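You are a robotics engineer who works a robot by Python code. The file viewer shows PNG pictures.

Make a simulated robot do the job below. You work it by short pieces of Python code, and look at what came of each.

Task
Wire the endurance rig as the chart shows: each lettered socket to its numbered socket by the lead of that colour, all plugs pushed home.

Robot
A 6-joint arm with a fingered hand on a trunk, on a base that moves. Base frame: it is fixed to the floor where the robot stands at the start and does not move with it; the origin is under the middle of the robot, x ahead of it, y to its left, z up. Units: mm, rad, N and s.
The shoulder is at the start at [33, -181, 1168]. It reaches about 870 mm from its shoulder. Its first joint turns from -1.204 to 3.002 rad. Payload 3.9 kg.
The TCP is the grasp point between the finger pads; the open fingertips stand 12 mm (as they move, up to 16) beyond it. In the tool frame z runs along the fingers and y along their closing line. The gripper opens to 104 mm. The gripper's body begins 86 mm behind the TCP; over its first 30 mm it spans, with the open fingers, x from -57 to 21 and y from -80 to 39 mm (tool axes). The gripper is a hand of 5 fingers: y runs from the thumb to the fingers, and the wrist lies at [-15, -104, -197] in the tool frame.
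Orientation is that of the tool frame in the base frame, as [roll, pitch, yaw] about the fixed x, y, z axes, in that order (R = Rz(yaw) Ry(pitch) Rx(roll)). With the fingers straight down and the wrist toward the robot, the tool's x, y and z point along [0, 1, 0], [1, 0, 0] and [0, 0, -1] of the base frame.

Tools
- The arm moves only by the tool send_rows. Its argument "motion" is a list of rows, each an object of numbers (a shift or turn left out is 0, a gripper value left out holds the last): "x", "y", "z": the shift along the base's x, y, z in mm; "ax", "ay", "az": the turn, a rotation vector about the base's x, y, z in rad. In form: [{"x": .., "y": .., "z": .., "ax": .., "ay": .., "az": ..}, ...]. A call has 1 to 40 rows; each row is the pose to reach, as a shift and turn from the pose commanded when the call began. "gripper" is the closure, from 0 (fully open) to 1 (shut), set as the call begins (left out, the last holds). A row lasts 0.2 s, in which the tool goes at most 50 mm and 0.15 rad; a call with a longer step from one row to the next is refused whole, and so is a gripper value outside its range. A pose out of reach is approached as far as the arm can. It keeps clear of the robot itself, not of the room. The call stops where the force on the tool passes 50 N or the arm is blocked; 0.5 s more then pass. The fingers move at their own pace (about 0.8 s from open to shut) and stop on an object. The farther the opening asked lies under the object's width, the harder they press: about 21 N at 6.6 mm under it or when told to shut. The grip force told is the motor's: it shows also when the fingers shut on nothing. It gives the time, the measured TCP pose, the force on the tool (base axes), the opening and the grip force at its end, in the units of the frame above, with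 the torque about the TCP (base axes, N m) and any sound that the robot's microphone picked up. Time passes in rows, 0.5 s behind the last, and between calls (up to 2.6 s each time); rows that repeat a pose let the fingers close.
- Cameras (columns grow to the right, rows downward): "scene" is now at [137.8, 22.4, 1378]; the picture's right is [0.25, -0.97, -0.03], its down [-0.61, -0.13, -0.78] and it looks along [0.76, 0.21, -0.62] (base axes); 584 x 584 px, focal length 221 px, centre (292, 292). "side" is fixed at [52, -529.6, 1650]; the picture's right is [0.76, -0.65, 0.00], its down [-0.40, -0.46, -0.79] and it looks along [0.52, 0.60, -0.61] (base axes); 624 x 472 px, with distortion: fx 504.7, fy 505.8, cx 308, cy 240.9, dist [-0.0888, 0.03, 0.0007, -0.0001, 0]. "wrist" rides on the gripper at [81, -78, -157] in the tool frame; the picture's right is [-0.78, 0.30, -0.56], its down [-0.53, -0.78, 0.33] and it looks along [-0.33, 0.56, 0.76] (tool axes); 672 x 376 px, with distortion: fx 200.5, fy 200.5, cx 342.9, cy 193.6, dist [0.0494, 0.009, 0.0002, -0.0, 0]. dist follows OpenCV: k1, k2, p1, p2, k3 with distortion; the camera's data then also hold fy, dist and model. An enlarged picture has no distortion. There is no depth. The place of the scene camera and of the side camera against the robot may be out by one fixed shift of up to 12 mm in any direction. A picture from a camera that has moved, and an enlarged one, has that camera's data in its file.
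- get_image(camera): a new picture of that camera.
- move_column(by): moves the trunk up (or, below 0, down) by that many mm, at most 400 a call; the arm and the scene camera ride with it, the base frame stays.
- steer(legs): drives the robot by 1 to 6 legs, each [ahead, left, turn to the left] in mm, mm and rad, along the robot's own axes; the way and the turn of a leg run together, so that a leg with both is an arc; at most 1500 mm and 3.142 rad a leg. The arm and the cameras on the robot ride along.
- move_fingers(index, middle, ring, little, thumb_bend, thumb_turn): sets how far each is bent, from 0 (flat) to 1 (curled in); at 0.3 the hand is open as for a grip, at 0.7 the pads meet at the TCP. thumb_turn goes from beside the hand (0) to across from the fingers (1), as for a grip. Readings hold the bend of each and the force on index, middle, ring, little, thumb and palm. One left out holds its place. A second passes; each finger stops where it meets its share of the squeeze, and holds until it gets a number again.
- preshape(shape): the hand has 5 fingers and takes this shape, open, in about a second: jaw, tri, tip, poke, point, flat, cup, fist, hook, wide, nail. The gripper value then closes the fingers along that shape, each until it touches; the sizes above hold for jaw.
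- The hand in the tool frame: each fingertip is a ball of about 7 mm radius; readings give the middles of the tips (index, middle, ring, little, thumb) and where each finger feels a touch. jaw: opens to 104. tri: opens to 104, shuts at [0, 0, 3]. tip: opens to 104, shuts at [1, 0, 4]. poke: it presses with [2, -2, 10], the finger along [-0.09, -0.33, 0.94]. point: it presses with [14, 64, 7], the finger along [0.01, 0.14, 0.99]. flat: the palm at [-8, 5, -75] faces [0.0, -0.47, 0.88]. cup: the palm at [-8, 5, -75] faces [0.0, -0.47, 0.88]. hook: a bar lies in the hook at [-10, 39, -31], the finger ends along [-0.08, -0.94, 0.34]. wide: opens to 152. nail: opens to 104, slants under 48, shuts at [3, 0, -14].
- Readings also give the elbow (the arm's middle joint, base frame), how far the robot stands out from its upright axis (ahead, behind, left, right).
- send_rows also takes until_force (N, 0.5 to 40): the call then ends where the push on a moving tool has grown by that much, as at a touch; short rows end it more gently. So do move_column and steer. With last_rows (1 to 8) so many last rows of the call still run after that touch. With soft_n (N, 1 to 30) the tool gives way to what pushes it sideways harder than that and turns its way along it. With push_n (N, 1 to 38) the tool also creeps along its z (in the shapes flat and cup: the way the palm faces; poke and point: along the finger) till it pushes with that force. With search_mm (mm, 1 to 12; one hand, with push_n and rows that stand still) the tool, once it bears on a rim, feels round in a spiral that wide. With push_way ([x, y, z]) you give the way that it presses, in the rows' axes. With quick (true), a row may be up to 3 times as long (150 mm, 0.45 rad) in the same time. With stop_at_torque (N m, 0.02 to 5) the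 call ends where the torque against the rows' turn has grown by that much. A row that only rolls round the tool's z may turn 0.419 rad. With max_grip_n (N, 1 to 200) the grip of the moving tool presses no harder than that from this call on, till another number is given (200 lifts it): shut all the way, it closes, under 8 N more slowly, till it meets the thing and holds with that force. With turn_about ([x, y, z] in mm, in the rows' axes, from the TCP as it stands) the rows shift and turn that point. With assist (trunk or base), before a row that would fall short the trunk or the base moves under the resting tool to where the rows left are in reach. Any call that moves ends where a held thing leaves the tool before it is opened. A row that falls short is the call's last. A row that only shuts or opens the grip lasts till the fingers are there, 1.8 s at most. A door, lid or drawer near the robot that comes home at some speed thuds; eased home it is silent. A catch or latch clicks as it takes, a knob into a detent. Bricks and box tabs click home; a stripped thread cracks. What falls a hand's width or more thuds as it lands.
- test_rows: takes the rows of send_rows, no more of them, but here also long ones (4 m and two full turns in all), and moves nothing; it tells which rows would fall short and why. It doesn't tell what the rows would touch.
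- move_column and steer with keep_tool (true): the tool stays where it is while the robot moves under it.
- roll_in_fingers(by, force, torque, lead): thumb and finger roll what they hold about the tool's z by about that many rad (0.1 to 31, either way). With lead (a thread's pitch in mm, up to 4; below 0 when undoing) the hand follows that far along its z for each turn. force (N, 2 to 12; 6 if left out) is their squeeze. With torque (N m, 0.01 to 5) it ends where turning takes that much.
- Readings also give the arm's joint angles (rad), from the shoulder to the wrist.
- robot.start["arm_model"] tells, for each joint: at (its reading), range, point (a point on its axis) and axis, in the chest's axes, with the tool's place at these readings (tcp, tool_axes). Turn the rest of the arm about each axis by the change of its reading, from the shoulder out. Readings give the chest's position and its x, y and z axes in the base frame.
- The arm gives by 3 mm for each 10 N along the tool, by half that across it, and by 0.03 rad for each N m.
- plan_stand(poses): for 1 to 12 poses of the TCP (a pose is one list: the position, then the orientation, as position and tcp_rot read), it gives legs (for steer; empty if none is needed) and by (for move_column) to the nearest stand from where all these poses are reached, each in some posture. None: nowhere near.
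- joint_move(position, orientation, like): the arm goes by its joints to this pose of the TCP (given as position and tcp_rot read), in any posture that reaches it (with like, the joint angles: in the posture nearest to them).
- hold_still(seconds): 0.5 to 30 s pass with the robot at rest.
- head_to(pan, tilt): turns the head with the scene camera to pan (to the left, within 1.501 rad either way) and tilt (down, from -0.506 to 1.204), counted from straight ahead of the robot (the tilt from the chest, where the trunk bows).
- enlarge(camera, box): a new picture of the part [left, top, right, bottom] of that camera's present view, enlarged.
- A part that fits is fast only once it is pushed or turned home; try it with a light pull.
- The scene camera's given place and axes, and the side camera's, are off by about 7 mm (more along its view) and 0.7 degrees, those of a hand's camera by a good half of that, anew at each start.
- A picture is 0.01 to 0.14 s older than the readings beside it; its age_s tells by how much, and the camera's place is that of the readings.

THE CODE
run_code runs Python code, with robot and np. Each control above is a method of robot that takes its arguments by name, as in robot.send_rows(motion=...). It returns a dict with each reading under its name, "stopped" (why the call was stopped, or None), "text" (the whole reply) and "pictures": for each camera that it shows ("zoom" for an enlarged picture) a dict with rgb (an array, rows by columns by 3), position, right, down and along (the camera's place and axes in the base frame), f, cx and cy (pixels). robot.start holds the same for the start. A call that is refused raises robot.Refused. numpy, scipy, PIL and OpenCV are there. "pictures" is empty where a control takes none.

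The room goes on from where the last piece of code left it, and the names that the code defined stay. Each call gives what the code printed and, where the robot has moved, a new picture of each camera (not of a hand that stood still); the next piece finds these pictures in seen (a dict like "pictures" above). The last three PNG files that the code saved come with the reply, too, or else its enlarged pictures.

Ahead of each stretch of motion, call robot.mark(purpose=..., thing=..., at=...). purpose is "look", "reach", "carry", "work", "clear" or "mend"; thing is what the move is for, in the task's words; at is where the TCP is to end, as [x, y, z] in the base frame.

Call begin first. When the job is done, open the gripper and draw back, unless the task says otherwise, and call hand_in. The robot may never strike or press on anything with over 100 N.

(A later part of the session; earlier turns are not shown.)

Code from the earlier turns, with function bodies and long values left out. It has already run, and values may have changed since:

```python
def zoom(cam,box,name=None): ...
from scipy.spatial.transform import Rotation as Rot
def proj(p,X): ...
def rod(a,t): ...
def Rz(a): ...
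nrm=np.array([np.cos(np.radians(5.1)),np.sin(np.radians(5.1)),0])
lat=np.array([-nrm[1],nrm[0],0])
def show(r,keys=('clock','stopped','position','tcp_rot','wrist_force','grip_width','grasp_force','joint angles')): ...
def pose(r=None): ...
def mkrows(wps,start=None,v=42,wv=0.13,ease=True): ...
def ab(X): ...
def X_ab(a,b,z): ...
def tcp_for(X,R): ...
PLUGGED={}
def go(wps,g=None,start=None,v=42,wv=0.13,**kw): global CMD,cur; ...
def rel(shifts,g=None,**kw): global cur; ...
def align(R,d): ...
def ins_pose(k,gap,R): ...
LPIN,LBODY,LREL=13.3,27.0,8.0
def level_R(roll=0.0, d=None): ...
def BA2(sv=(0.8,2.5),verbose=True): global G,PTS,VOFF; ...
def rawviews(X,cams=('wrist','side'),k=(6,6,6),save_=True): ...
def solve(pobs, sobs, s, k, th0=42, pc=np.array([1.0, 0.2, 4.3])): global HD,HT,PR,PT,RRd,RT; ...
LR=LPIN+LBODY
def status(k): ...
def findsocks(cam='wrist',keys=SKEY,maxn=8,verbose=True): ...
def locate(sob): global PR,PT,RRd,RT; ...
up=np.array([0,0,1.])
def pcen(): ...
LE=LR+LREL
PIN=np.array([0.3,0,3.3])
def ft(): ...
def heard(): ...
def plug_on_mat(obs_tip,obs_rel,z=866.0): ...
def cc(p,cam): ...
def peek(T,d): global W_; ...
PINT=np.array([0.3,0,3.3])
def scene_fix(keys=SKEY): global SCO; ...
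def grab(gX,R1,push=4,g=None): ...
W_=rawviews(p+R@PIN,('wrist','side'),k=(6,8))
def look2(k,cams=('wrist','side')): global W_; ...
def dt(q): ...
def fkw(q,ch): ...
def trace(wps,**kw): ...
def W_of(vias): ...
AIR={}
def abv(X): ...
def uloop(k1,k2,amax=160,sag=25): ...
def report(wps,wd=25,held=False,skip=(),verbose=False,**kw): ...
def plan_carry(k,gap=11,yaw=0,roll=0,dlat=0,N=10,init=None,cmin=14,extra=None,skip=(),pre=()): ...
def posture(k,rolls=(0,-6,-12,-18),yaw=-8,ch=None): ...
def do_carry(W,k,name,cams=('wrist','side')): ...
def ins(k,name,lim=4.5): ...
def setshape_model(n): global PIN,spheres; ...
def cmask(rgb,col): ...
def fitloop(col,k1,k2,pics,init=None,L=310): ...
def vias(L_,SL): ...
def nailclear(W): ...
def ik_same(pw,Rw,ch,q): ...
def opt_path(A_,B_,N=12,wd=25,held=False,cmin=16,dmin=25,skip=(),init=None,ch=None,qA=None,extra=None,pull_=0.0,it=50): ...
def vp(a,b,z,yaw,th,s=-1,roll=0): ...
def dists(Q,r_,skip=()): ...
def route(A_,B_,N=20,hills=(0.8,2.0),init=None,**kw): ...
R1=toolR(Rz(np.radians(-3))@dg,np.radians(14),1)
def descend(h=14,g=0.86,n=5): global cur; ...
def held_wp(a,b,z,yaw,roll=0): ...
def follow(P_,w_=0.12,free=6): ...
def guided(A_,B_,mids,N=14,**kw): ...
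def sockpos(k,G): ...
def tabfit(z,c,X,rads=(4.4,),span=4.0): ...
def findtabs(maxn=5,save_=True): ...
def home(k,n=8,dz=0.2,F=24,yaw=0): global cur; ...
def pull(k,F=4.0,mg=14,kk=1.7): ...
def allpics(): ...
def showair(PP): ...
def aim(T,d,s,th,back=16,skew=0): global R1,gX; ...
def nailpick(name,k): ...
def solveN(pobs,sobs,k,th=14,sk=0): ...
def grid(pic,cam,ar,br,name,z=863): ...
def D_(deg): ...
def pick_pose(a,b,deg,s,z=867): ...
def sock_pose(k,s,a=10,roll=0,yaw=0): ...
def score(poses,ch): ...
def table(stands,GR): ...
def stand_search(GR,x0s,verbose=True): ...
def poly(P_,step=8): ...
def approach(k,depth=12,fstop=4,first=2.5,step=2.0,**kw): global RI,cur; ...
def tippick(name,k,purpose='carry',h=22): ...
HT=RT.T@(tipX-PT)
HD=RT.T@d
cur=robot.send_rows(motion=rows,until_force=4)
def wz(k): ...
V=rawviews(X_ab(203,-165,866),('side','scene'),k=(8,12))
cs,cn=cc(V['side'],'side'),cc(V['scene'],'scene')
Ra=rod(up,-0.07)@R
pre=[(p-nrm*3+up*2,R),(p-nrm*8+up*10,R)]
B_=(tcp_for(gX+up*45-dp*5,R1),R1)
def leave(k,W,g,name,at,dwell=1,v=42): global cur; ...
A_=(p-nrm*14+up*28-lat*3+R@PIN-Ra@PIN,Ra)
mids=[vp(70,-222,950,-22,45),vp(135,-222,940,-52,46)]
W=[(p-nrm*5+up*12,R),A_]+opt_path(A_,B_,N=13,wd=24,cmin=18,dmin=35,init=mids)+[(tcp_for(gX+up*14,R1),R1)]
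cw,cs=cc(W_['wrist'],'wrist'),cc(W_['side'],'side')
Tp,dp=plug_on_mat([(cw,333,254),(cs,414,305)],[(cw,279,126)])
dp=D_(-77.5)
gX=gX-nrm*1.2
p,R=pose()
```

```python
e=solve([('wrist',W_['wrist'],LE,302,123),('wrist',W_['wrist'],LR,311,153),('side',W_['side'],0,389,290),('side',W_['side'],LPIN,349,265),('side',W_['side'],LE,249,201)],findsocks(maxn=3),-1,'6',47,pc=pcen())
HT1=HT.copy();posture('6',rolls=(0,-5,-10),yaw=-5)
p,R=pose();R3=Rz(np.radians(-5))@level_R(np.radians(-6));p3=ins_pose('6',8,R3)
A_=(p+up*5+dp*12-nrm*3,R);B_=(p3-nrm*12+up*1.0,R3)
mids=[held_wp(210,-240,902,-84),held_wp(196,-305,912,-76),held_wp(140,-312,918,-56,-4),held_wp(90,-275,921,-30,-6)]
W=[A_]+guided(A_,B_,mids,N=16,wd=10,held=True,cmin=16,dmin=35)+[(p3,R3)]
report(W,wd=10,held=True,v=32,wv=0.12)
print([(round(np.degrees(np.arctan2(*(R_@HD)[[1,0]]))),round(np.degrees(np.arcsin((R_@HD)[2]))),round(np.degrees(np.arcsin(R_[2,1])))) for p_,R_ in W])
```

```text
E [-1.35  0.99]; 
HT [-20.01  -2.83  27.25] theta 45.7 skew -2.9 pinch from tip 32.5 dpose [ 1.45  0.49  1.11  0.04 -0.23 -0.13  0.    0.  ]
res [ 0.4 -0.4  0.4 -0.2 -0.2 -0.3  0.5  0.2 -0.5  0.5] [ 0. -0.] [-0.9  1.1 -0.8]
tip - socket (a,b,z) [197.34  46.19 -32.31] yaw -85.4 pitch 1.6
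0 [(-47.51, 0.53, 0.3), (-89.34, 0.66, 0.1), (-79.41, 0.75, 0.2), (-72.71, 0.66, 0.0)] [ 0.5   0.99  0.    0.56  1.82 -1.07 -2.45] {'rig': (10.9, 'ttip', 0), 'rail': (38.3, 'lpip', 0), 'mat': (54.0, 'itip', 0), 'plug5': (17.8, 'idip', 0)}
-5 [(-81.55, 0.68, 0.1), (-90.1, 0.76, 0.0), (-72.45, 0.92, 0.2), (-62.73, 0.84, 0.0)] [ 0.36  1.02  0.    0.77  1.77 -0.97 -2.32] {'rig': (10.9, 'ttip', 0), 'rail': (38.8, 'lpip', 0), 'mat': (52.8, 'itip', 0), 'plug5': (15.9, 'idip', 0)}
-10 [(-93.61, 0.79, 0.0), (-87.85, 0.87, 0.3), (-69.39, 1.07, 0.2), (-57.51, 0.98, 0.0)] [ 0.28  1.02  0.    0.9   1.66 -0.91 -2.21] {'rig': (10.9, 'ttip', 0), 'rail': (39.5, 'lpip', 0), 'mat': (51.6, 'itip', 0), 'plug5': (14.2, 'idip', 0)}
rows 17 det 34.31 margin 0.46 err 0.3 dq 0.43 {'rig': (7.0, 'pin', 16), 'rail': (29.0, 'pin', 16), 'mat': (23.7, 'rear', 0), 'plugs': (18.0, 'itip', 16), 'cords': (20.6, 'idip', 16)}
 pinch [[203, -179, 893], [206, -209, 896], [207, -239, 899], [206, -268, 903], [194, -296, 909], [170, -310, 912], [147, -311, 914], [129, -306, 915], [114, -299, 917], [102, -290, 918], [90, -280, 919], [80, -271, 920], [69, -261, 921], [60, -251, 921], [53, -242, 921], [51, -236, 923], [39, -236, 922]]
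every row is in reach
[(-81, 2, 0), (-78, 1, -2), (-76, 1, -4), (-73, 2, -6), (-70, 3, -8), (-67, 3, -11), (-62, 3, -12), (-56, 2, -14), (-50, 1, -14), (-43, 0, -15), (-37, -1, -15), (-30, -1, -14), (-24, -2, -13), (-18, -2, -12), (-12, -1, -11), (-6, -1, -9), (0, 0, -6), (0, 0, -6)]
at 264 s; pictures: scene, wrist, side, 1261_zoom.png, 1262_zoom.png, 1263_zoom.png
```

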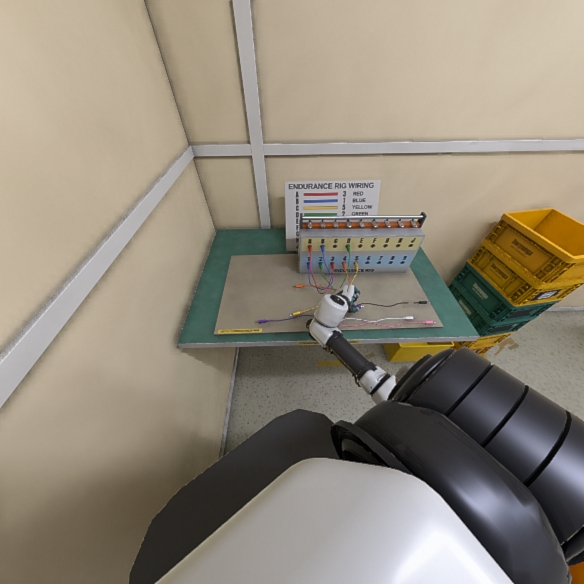

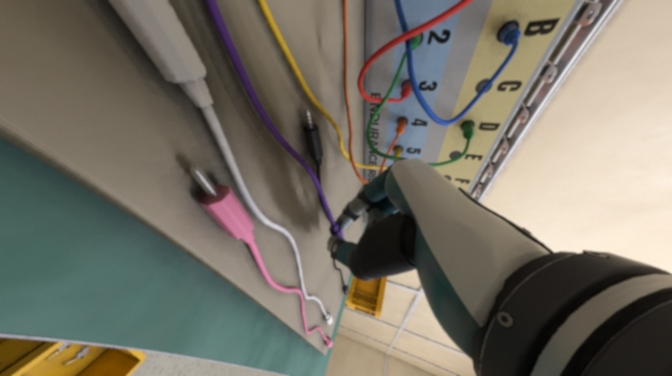

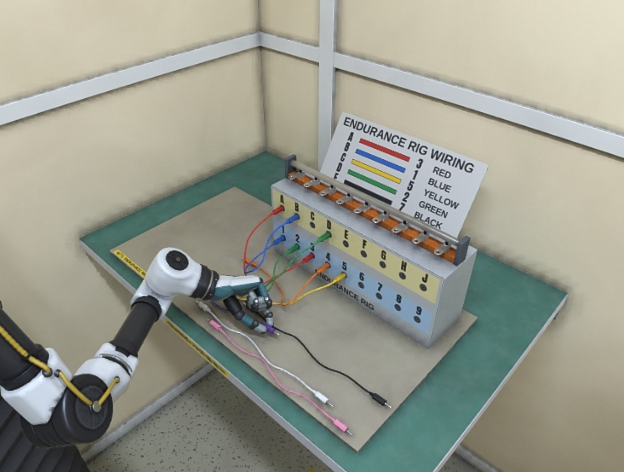

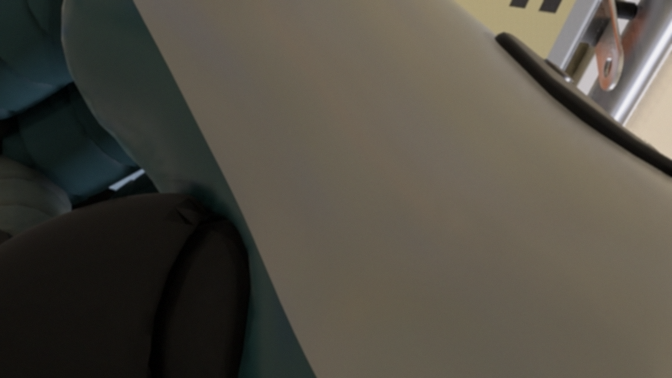

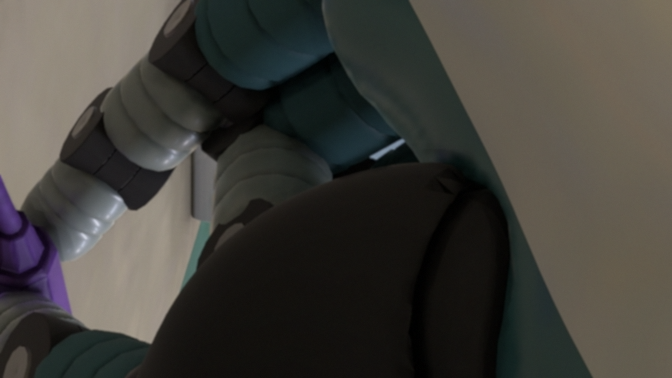

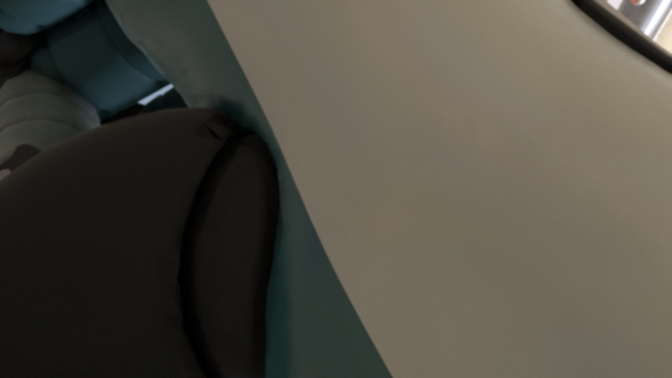

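```python
R3=Rz(np.radians(-8))@level_R(np.radians(-11));p3=ins_pose('6',9,R3)-lat*1;B_=(p3-nrm*12+up*1.0,R3)
W=[A_]+guided(A_,B_,mids,N=16,wd=10,held=True,cmin=16,dmin=35)+[(p3,R3)]
if report(W,wd=10,held=True,v=30,wv=0.12):
    robot.mark(purpose='carry',thing='purple lead, right plug to socket 6',at=W[-1][0].tolist())
    go(W,v=30,wv=0.12);ft();print(cur['finger forces'],heard());look2('6')
```

```text
rows 16 det 33.92 margin 0.46 err 0.3 dq 0.41 {'rig': (8.0, 'pin', 15), 'rail': (30.0, 'pin', 15), 'mat': (24.0, 'rear', 0), 'plugs': (15.8, 'idip', 15), 'cords': (17.6, 'idip', 15)}
 pinch [[203, -179, 894], [205, -208, 899], [205, -237, 903], [204, -267, 908], [194, -295, 912], [172, -310, 912], [150, -312, 914], [132, -309, 915], [117, -301, 916], [105, -292, 917], [93, -282, 919], [81, -272, 921], [70, -260, 922], [60, -247, 922], [52, -235, 922], [40, -235, 921]]
every row is in reach
{'clock': 268.1, 'stopped': None, 'position': [611.0, -5.5, 922.8], 'tcp_rot': [-2.877, 0.771, -2.959], 'wrist_force': [0.6, 1.0, -0.1], 'grip_width': 8.7, 'grasp_force': 5.8, 'joint angles': [-0.143, 1.168, 0.0, 1.309, 1.611, -0.539, -1.738]}
  err [ 0.69  0.09 -1.15] [ 0.18 -0.03  0.02]
  tips [0.4, 11.4, 4.1] [0.5, -9.9, 2.1] touch [[1.4, 6.2, 5.4], None, None, None, [2.1, -5.4, 4.1]]
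[4.1, 0.0, 0.0, 0.1, 3.6, 0.0] []
wrist tip,front,rear,relief,socket [[359.0, 251.0], [348.0, 216.0], [324.0, 135.0], [315.0, 104.0], [364.0, 264.0]]
side tip,front,rear,relief,socket [[379.0, 205.0], [341.0, 226.0], [264.0, 270.0], [239.0, 285.0], [396.0, 193.0]]
at 268 s; pictures: scene, wrist, side, a.png, b.png
```

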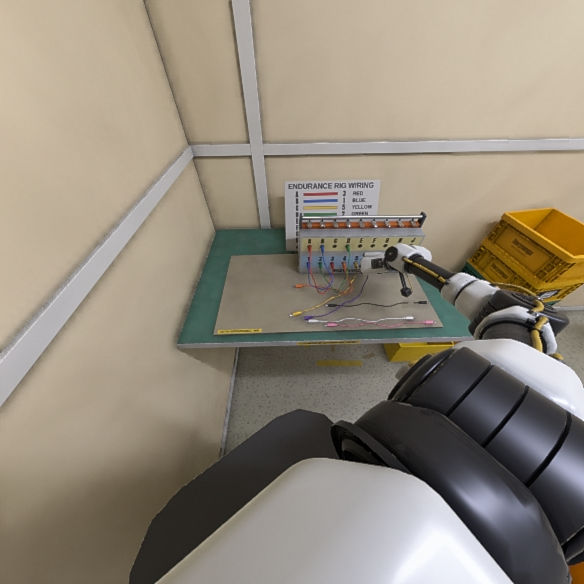

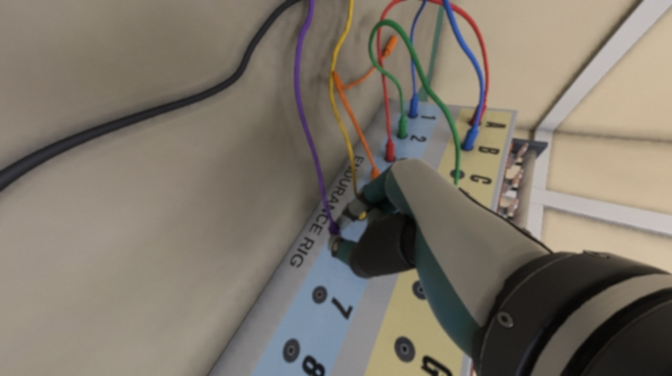

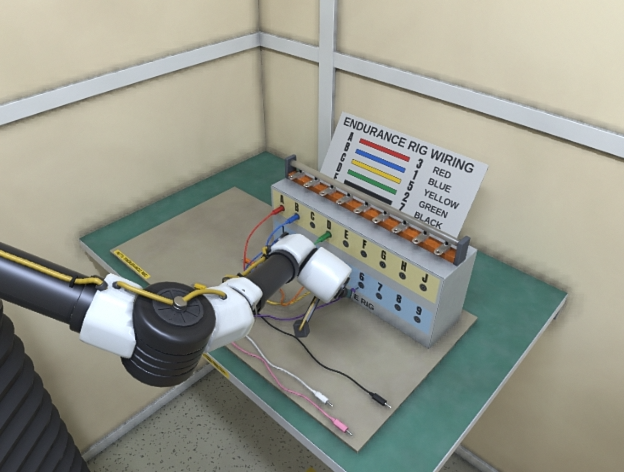

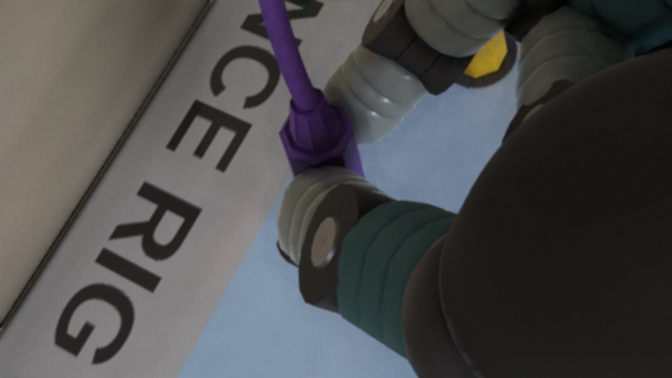

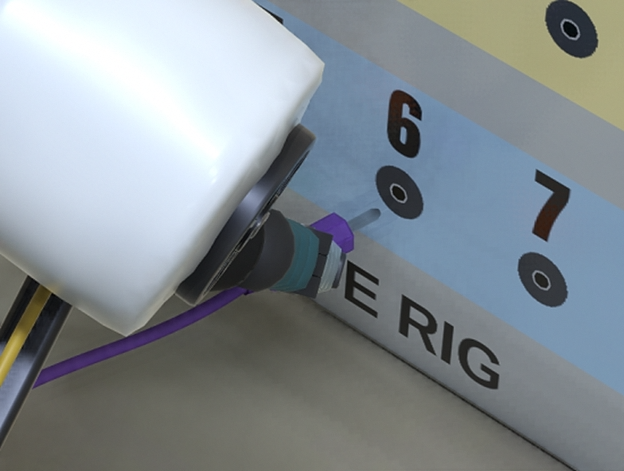

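```python
def solveS(k,wr,sd,sock,th=46):
    off=np.array(sock)-proj(cc(W_['side'],'side'),sockpos(k,G))[0]
    return solve([('wrist',W_['wrist'],L,u,v) for L,u,v in wr]+[('side',W_['side'],L,u-off[0],v-off[1]) for L,u,v in sd],findsocks(maxn=4),-1,k,th,pc=pcen())
e=solveS('6',[(LE,308,100),(LR,317,133)],[(0,380,212),(LPIN,342,231),(LE,243,288)],(399,192));print(HT-HT1)
def lineup(k,gap=3.5):
    global cur
    RI=align(RT,nrm);a=Rot.from_matrix(RI@RT.T).as_rotvec();d=ins_pose(k,gap,RI)-PT;n=2 if np.linalg.norm(a)>0.08 else 1
    rows=[dict(x=float(d[0]*f),y=float(d[1]*f),z=float(d[2]*f),ax=float(a[0]*f),ay=float(a[1]*f),az=float(a[2]*f)) for f in ([0.55,1.0] if n==2 else [1.0])]
    cur=robot.send_rows(motion=rows);show(cur);print(locate(findsocks(maxn=4)));e=ab(PT+RT@HT)-ab(sockpos(k,G));print('tip - socket',e);look2(k);return e
robot.mark(purpose='work',thing='purple plug into socket 6',at=ins_pose('6',-13.3,align(RT,nrm)).tolist())
lineup('6',4.5)
```

```text
G [-0.27  0.15]; F [-0.54  0.49]; 7 [0.11 0.1 ]; 8 [ 0.14 -0.19]; 
HT [-18.51  -1.84  29.7 ] theta 47.4 skew -2.1 pinch from tip 32.3 dpose [-0.72 -0.07 -0.05 -2.25 -1.45  1.05  0.    0.  ]
res [ 0.1  1.1 -0.3 -0.3 -0.3 -0.6  0.4  0.3 -1.3 -0.5] [ 0.  -0.2  1.1 -0.5 -0.1 -0.2 -0.3  0.1] [-1.7  1.  -1.5]
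tip - socket (a,b,z) [ 7.18  0.58 -2.53] yaw -7.3 pitch -1.7
[1.5  0.99 2.46]
{'clock': 269.0, 'stopped': None, 'position': [613.3, -9.4, 923.6], 'tcp_rot': [-2.872, 0.798, -2.831], 'wrist_force': [0.3, -0.5, 0.6], 'grip_width': 8.7, 'grasp_force': 5.7, 'joint angles': [-0.072, 1.169, 0.0, 1.192, 1.848, -0.651, -2.087]}
G [-1.56 -0.57]; 7 [-0.84 -0.23]; F [-1.7  -0.12]; 8 [-0.59 -0.67]; 
[-1.23  0.02  1.25 -0.5  -0.84 -0.45]
tip - socket [ 4.38  0.74 -0.96]
wrist tip,front,rear,relief,socket [[353.0, 250.0], [344.0, 217.0], [322.0, 138.0], [314.0, 109.0], [364.0, 265.0]]
side tip,front,rear,relief,socket [[370.0, 196.0], [338.0, 221.0], [271.0, 271.0], [248.0, 287.0], [380.0, 186.0]]
at 269 s; pictures: scene, wrist, side, a.png, b.png
```

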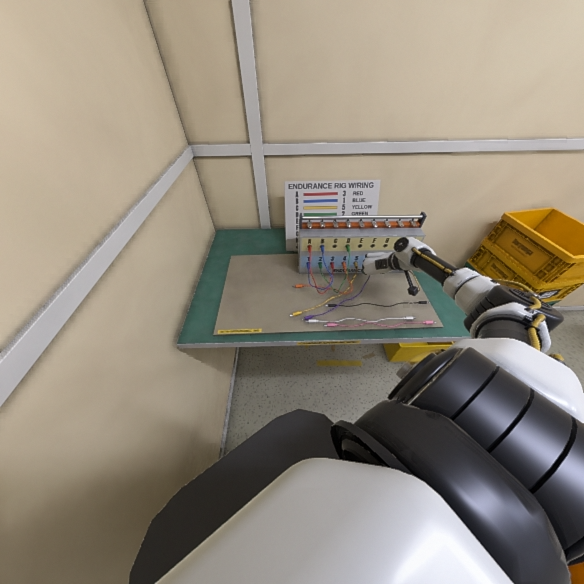

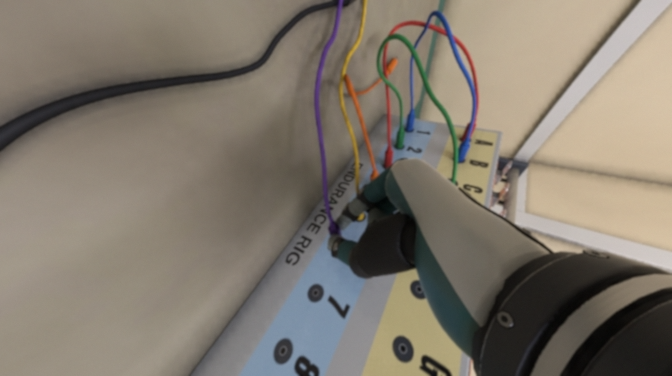

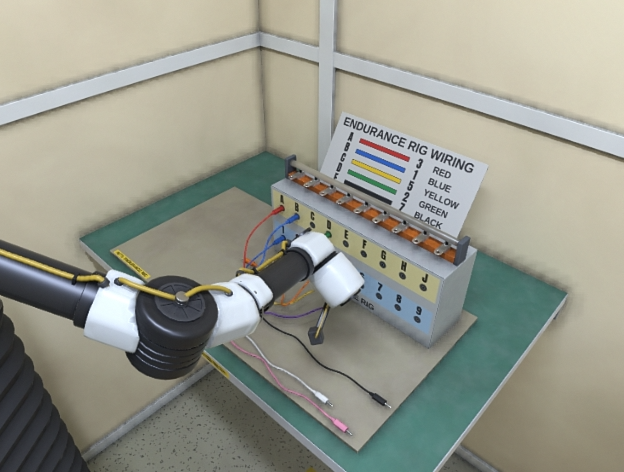

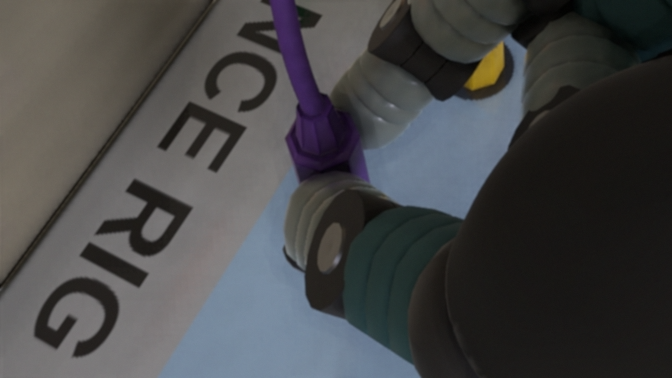

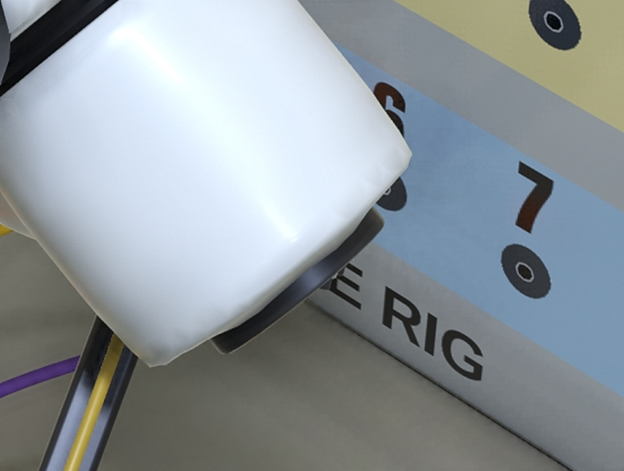

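```python
approach('6',depth=12,fstop=3.2,first=2.0,step=1.6);ft();wz('6')
```

```text
{'clock': 271.3, 'stopped': "stopped in row 9: the force on the tool changed by as much as was asked; the commanded pose now lies on the row's line, as far along as the tool got", 'wrist_force': [-0.7, -0.8, 0.4], 'torque': [-0.02, 0.0, 0.02], 'grasp_force': 10.6, 'finger forces': [8.5, 0.0, 0.1, 0.0, 8.1, 0.0]}
tip - socket [-3.86 -0.83  1.7 ] force (in,lat,z) [-0.76 -0.74  0.4 ] touch [[4.1, 4.9, 5.3], None, None, None, [2.9, -4.8, 4.3]] []
  tips [3.3, 10.2, 4.3] [1.0, -9.2, 1.7] touch [[4.1, 4.9, 5.3], None, None, None, [2.9, -4.8, 4.3]]

[-1.    0.33  0.48 -1.26 -0.94  0.22]
[[296.0, 280.0], [282.0, 227.0], [266.0, 164.0], [255.0, 125.0], [249.0, 99.0], [236.0, 50.0]] [[29.79 10.24 -0.07]
 [29.43 -8.18  6.91]]
at 271 s; pictures: scene, wrist, side, a.png
```

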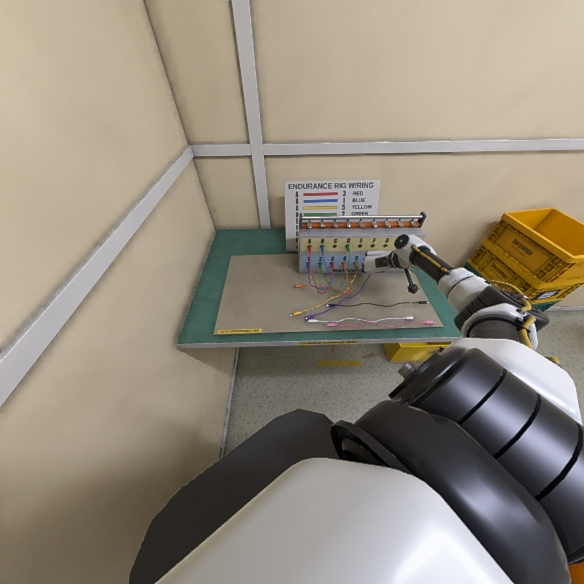

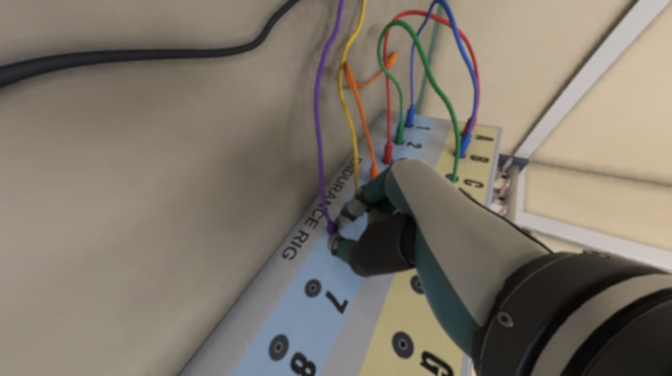

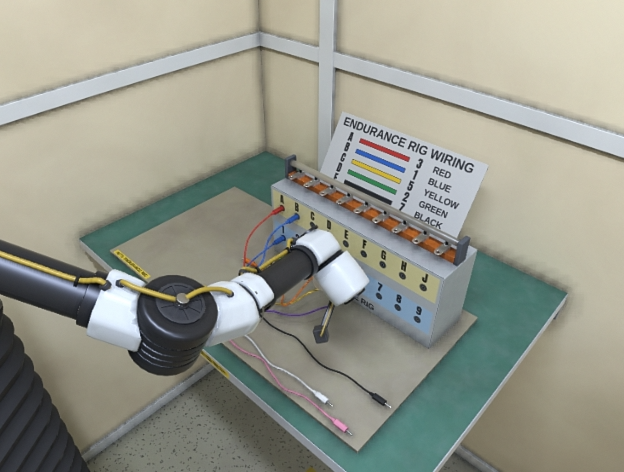

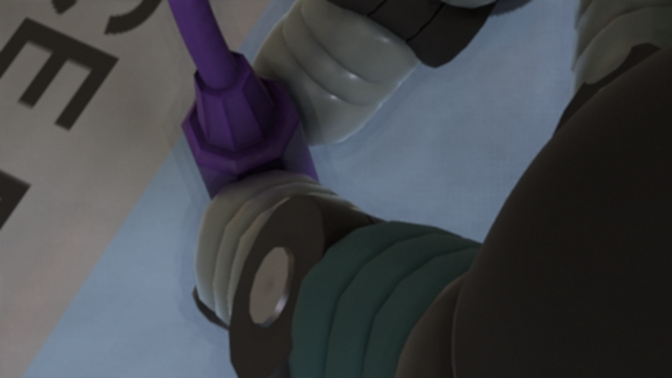

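```python
rel([nrm*1.6*i-up*0.4*i for i in range(1,5)],until_force=8,g=1.0,max_grip_n=14);print(heard());status('6');ft();wz('6')
```

```text
{'clock': 272.6, 'stopped': None, 'position': [628.7, -9.7, 925.7], 'wrist_force': [-4.4, 0.6, 4.2], 'torque': [0.0, 0.06, 0.02], 'grip_width': 7.8, 'grasp_force': 13.0, 'finger forces': [0.1, 0.1, 0.1, 0.1, 0.0, 0.0]}
[]
tip - socket [-9.82 -0.73  0.89] force (in,lat,z) [-4.33  0.97  4.2 ] touch None []
  tips [2.0, 5.2, 2.2] [-0.2, -4.5, 0.9] touch None

[-1.74  1.79  0.81  0.01 -1.08  0.39]
[[283.0, 268.0], [268.0, 214.0], [251.0, 148.0], [240.0, 108.0], [232.0, 81.0], [218.0, 29.0]] [[25.19  7.    3.47]
 [24.28 -2.05  7.72]]
at 273 s; pictures: scene, wrist, side, a.png
```

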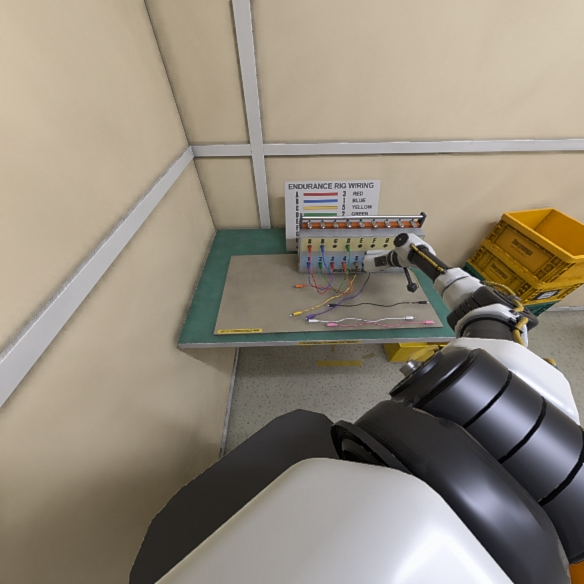

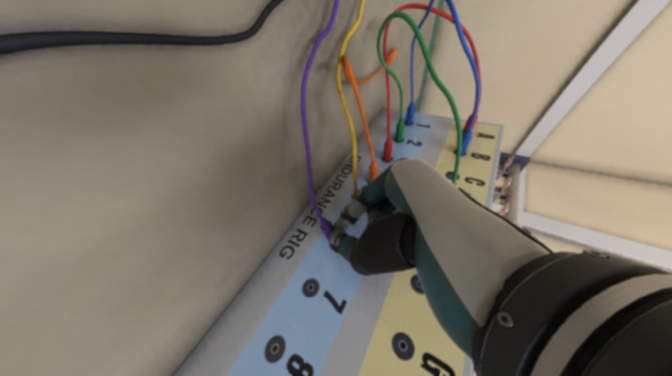

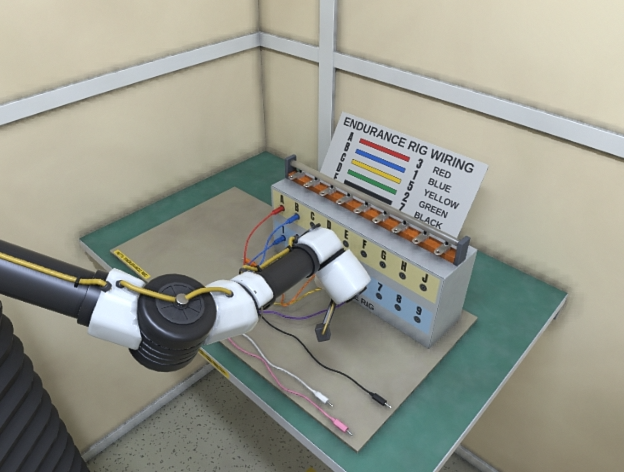

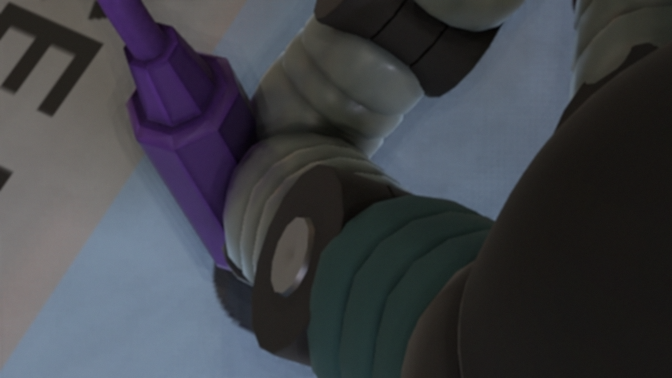

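```python
tgt=sockpos('6',G)-nrm*25.5-up*1.8;d_=tgt-(PT+RT@PINT);print(d_@nrm,d_@lat,d_[2])
corr_=np.array(cur['wrist_force'])*0.45   # the arm springs back by this much when unloaded
robot.mark(purpose='mend',thing='purple plug in socket 6 (fingers rode off)',at=(PR+d_).tolist())
u=corr_+up*0.5
rel([u,u,u+d_*0.5,corr_+d_],g=0.82);ft();print(heard());wz('6')
```

```text
-2.4796125682010413 -2.062099397923024 -6.72687472094924
{'clock': 273.9, 'stopped': None, 'position': [623.8, -11.9, 918.8], 'wrist_force': [-0.3, -0.4, 0.5], 'torque': [-0.03, -0.03, 0.0], 'grip_width': 21.1, 'grasp_force': 0.0, 'finger forces': [0.0, 0.1, 0.0, 0.0, 0.0, 0.0]}
  tips [1.1, 16.6, 3.7] [0.5, -18.0, 2.9] touch None
[]

[-0.51  0.39  0.26 -0.6  -0.22 -0.14]
[[353.0, 286.0], [342.0, 232.0], [328.0, 169.0], [319.0, 129.0], [314.0, 103.0], [303.0, 53.0]] [[ 26.37  15.7   -6.2 ]
 [ 25.27 -18.1    1.16]]
at 274 s; pictures: scene, wrist, side, a.png
```

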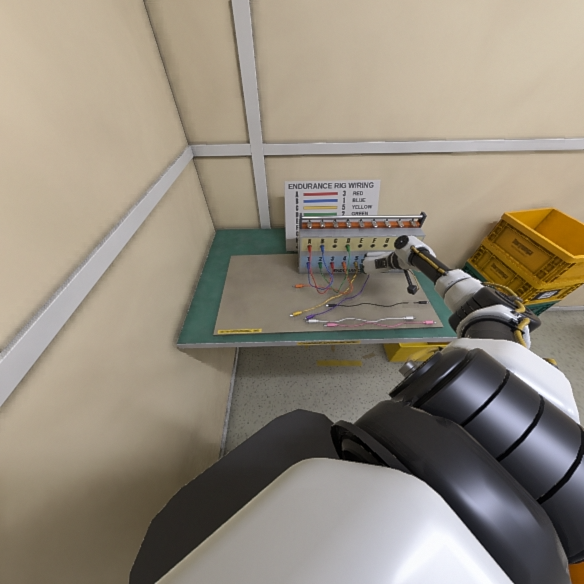

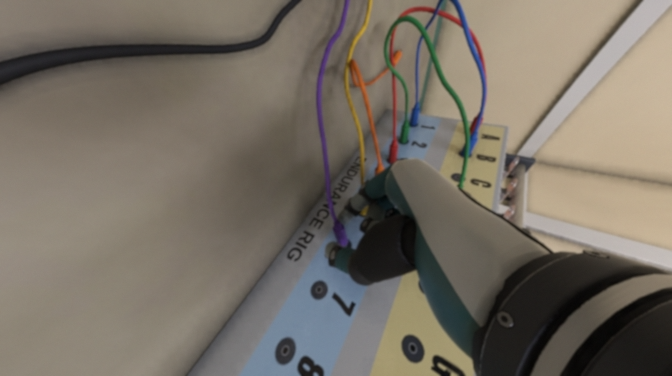

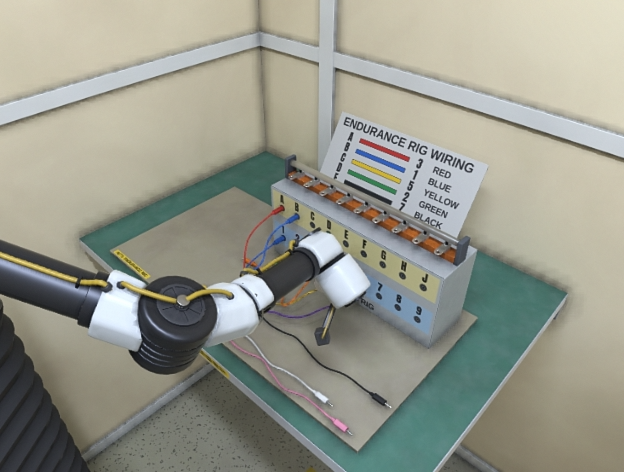

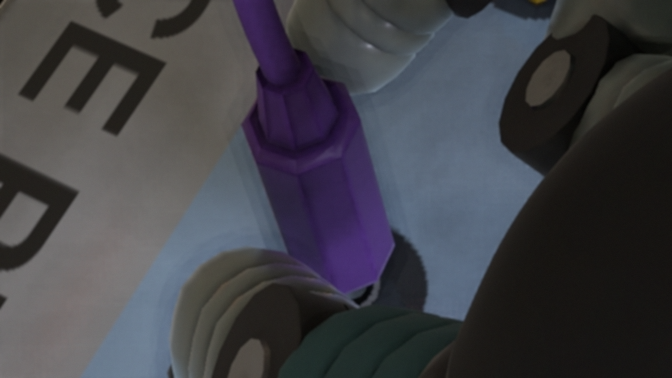

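```python
d_=lat*0.8+up*1.5-nrm*0.5
rel([d_]*5,g=1.0,max_grip_n=12);ft();print(heard());wz('6')
```

```text
{'clock': 275.3, 'stopped': None, 'position': [625.9, -10.5, 920.8], 'wrist_force': [0.7, 0.9, -0.6], 'torque': [0.02, 0.03, 0.0], 'grip_width': 9.8, 'grasp_force': 12.1, 'finger forces': [10.3, 0.0, 0.0, 0.0, 10.4, 0.0]}
  tips [2.6, 9.7, 4.2] [0.1, -11.4, 2.2] touch [[1.1, 5.6, 2.3], None, None, None, [1.2, -5.6, 3.1]]
[]

[-1.26  1.06 -0.2  -0.48 -0.23 -0.39]
[[336.0, 282.0], [324.0, 229.0], [309.0, 165.0], [300.0, 125.0], [294.0, 98.0], [283.0, 48.0]] [[ 26.08   9.36  -4.69]
 [ 25.08 -10.75   2.37]]
at 275 s; pictures: scene, wrist, side, a.png
```

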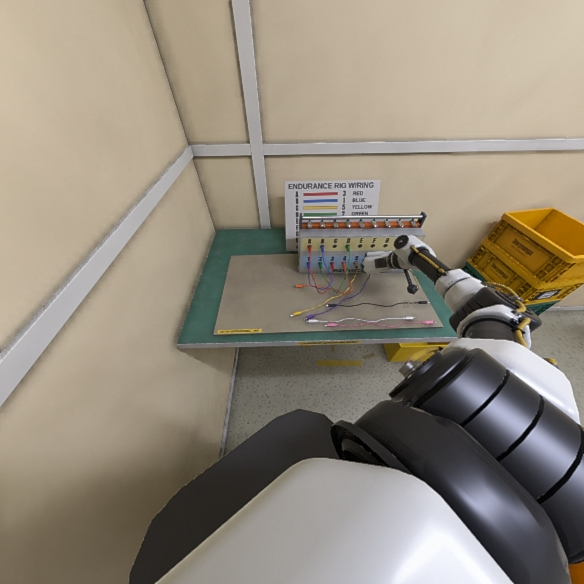

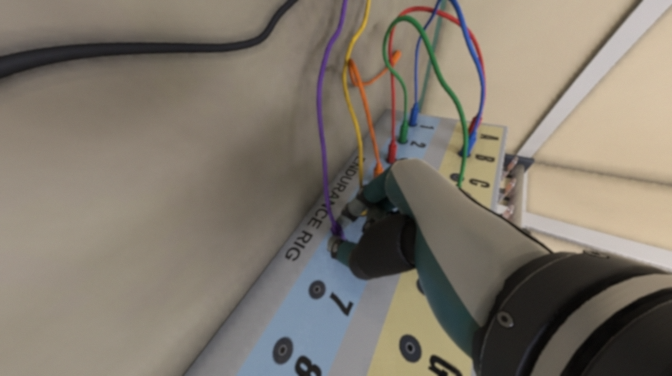

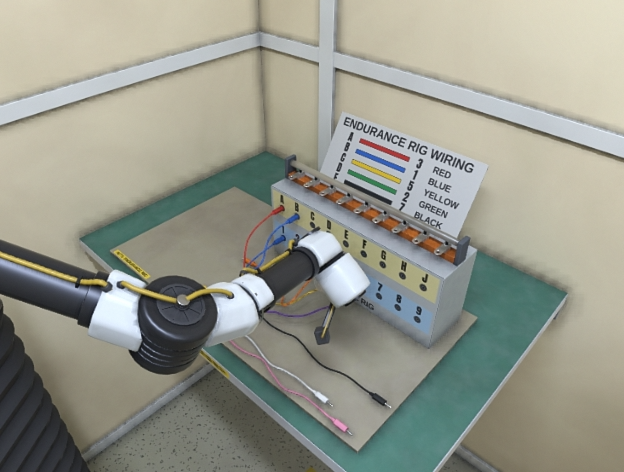

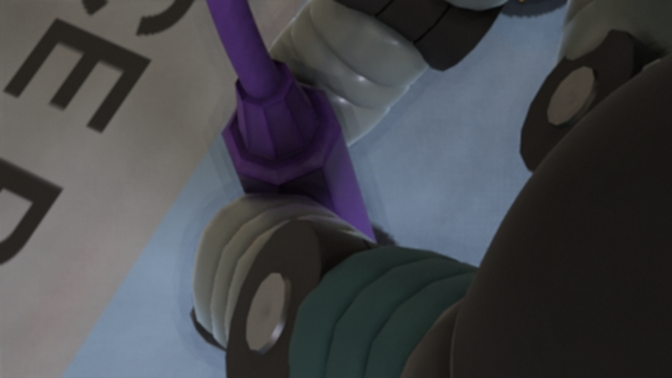

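```python
pin=(PT+np.array(cur['fingertips'])[[0,4]]@RT.T).mean(0);tipX=sockpos('6',G)+nrm*3.0
d=(tipX-pin)/np.linalg.norm(tipX-pin);HT=RT.T@(tipX-PT);HD=RT.T@d
robot.mark(purpose='work',thing='purple plug into socket 6',at=(PR+nrm*10).tolist())
rel([nrm*2.0*i+up*(1.2*min(1,i/2)-0.1*i)+lat*0.5 for i in range(1,12)],until_force=25,g=1.0,max_grip_n=200);print(heard());status('6');ft();wz('6')
```

```text
{'clock': 277.9, 'stopped': None, 'position': [638.8, -9.3, 920.6], 'wrist_force': [-21.1, -0.9, 2.1], 'torque': [-0.02, 0.09, 0.05], 'grip_width': 7.6, 'grasp_force': 20.8, 'finger forces': [23.2, 0.0, 0.0, 0.0, 23.3, 0.0]}
['heard: snap']
tip - socket [-14.31   1.02   0.18] force (in,lat,z) [-21.1    0.88   2.1 ] touch [[0.6, 6.0, 3.8], None, None, None, [3.5, -6.2, 2.1]] ['heard: snap']
  tips [0.7, 9.3, 4.5] [2.7, -10.7, 1.8] touch [[0.6, 6.0, 3.8], None, None, None, [3.5, -6.2, 2.1]]

[-0.97  0.38  0.38 -1.06 -0.36 -0.45]
[[317.0, 233.0], [302.0, 174.0], [284.0, 102.0], [273.0, 58.0], [266.0, 28.0], [251.0, -28.0]] [[ 13.1    9.45  -2.35]
 [ 15.56 -10.26   1.73]]
at 278 s; pictures: scene, wrist, side, a.png
```

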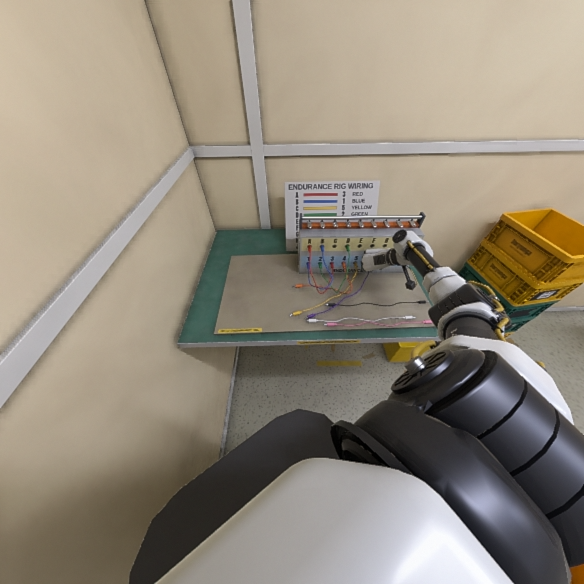

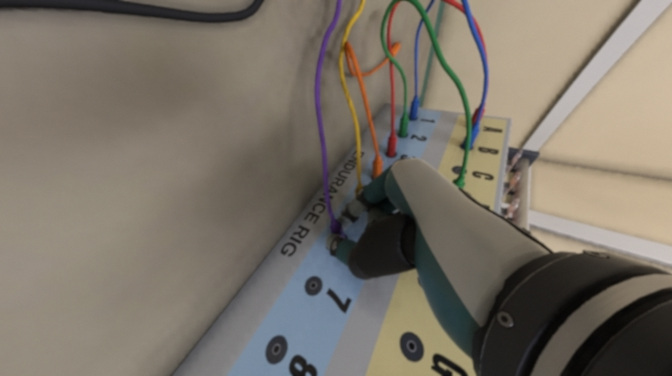

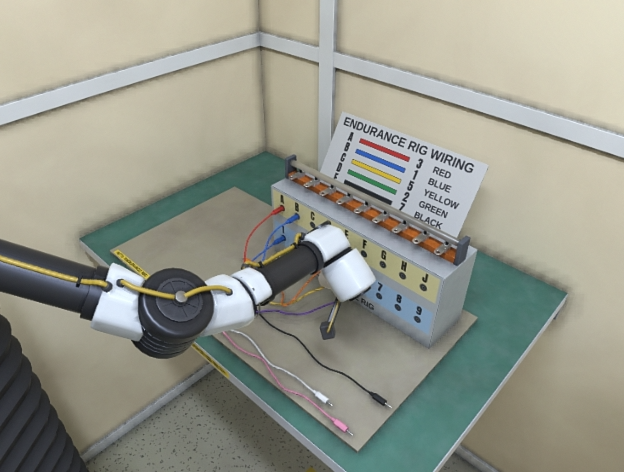

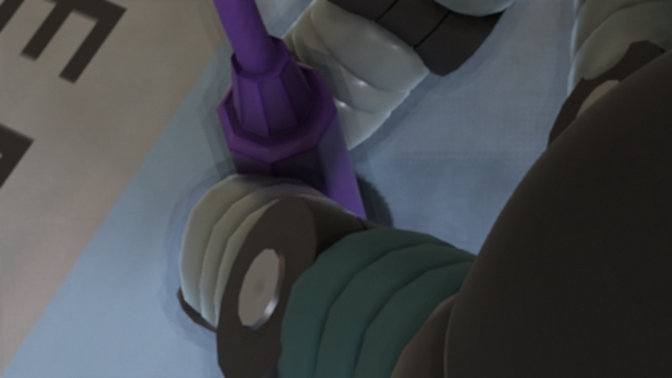

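```python
pull('6',F=3.5,kk=1.95,mg=16);PLUGGED['6']='purple';scene_fix()
Zs=zoom('scene',[270,270,370,340]);grid(Zs,'scene',(50,290),(-200,130),'c.png')
V=rawviews(X_ab(210,30,866),('scene',),k=(14,))
```

```text
{'clock': 278.8, 'stopped': None, 'position': [636.0, -9.6, 920.8], 'wrist_force': [1.2, -0.8, 0.1], 'torque': [0.04, 0.0, -0.02], 'grip_width': 7.5, 'grasp_force': 16.1, 'finger forces': [14.9, 0.0, 0.0, 0.1, 15.5, 0.0]}
pull force 1.1 []

scene shift [-0.56 -0.02] ['C', 'E', 'F', 'G', '8'] 2.9
at 279 s; pictures: scene, wrist, side, c.png, a.png
```

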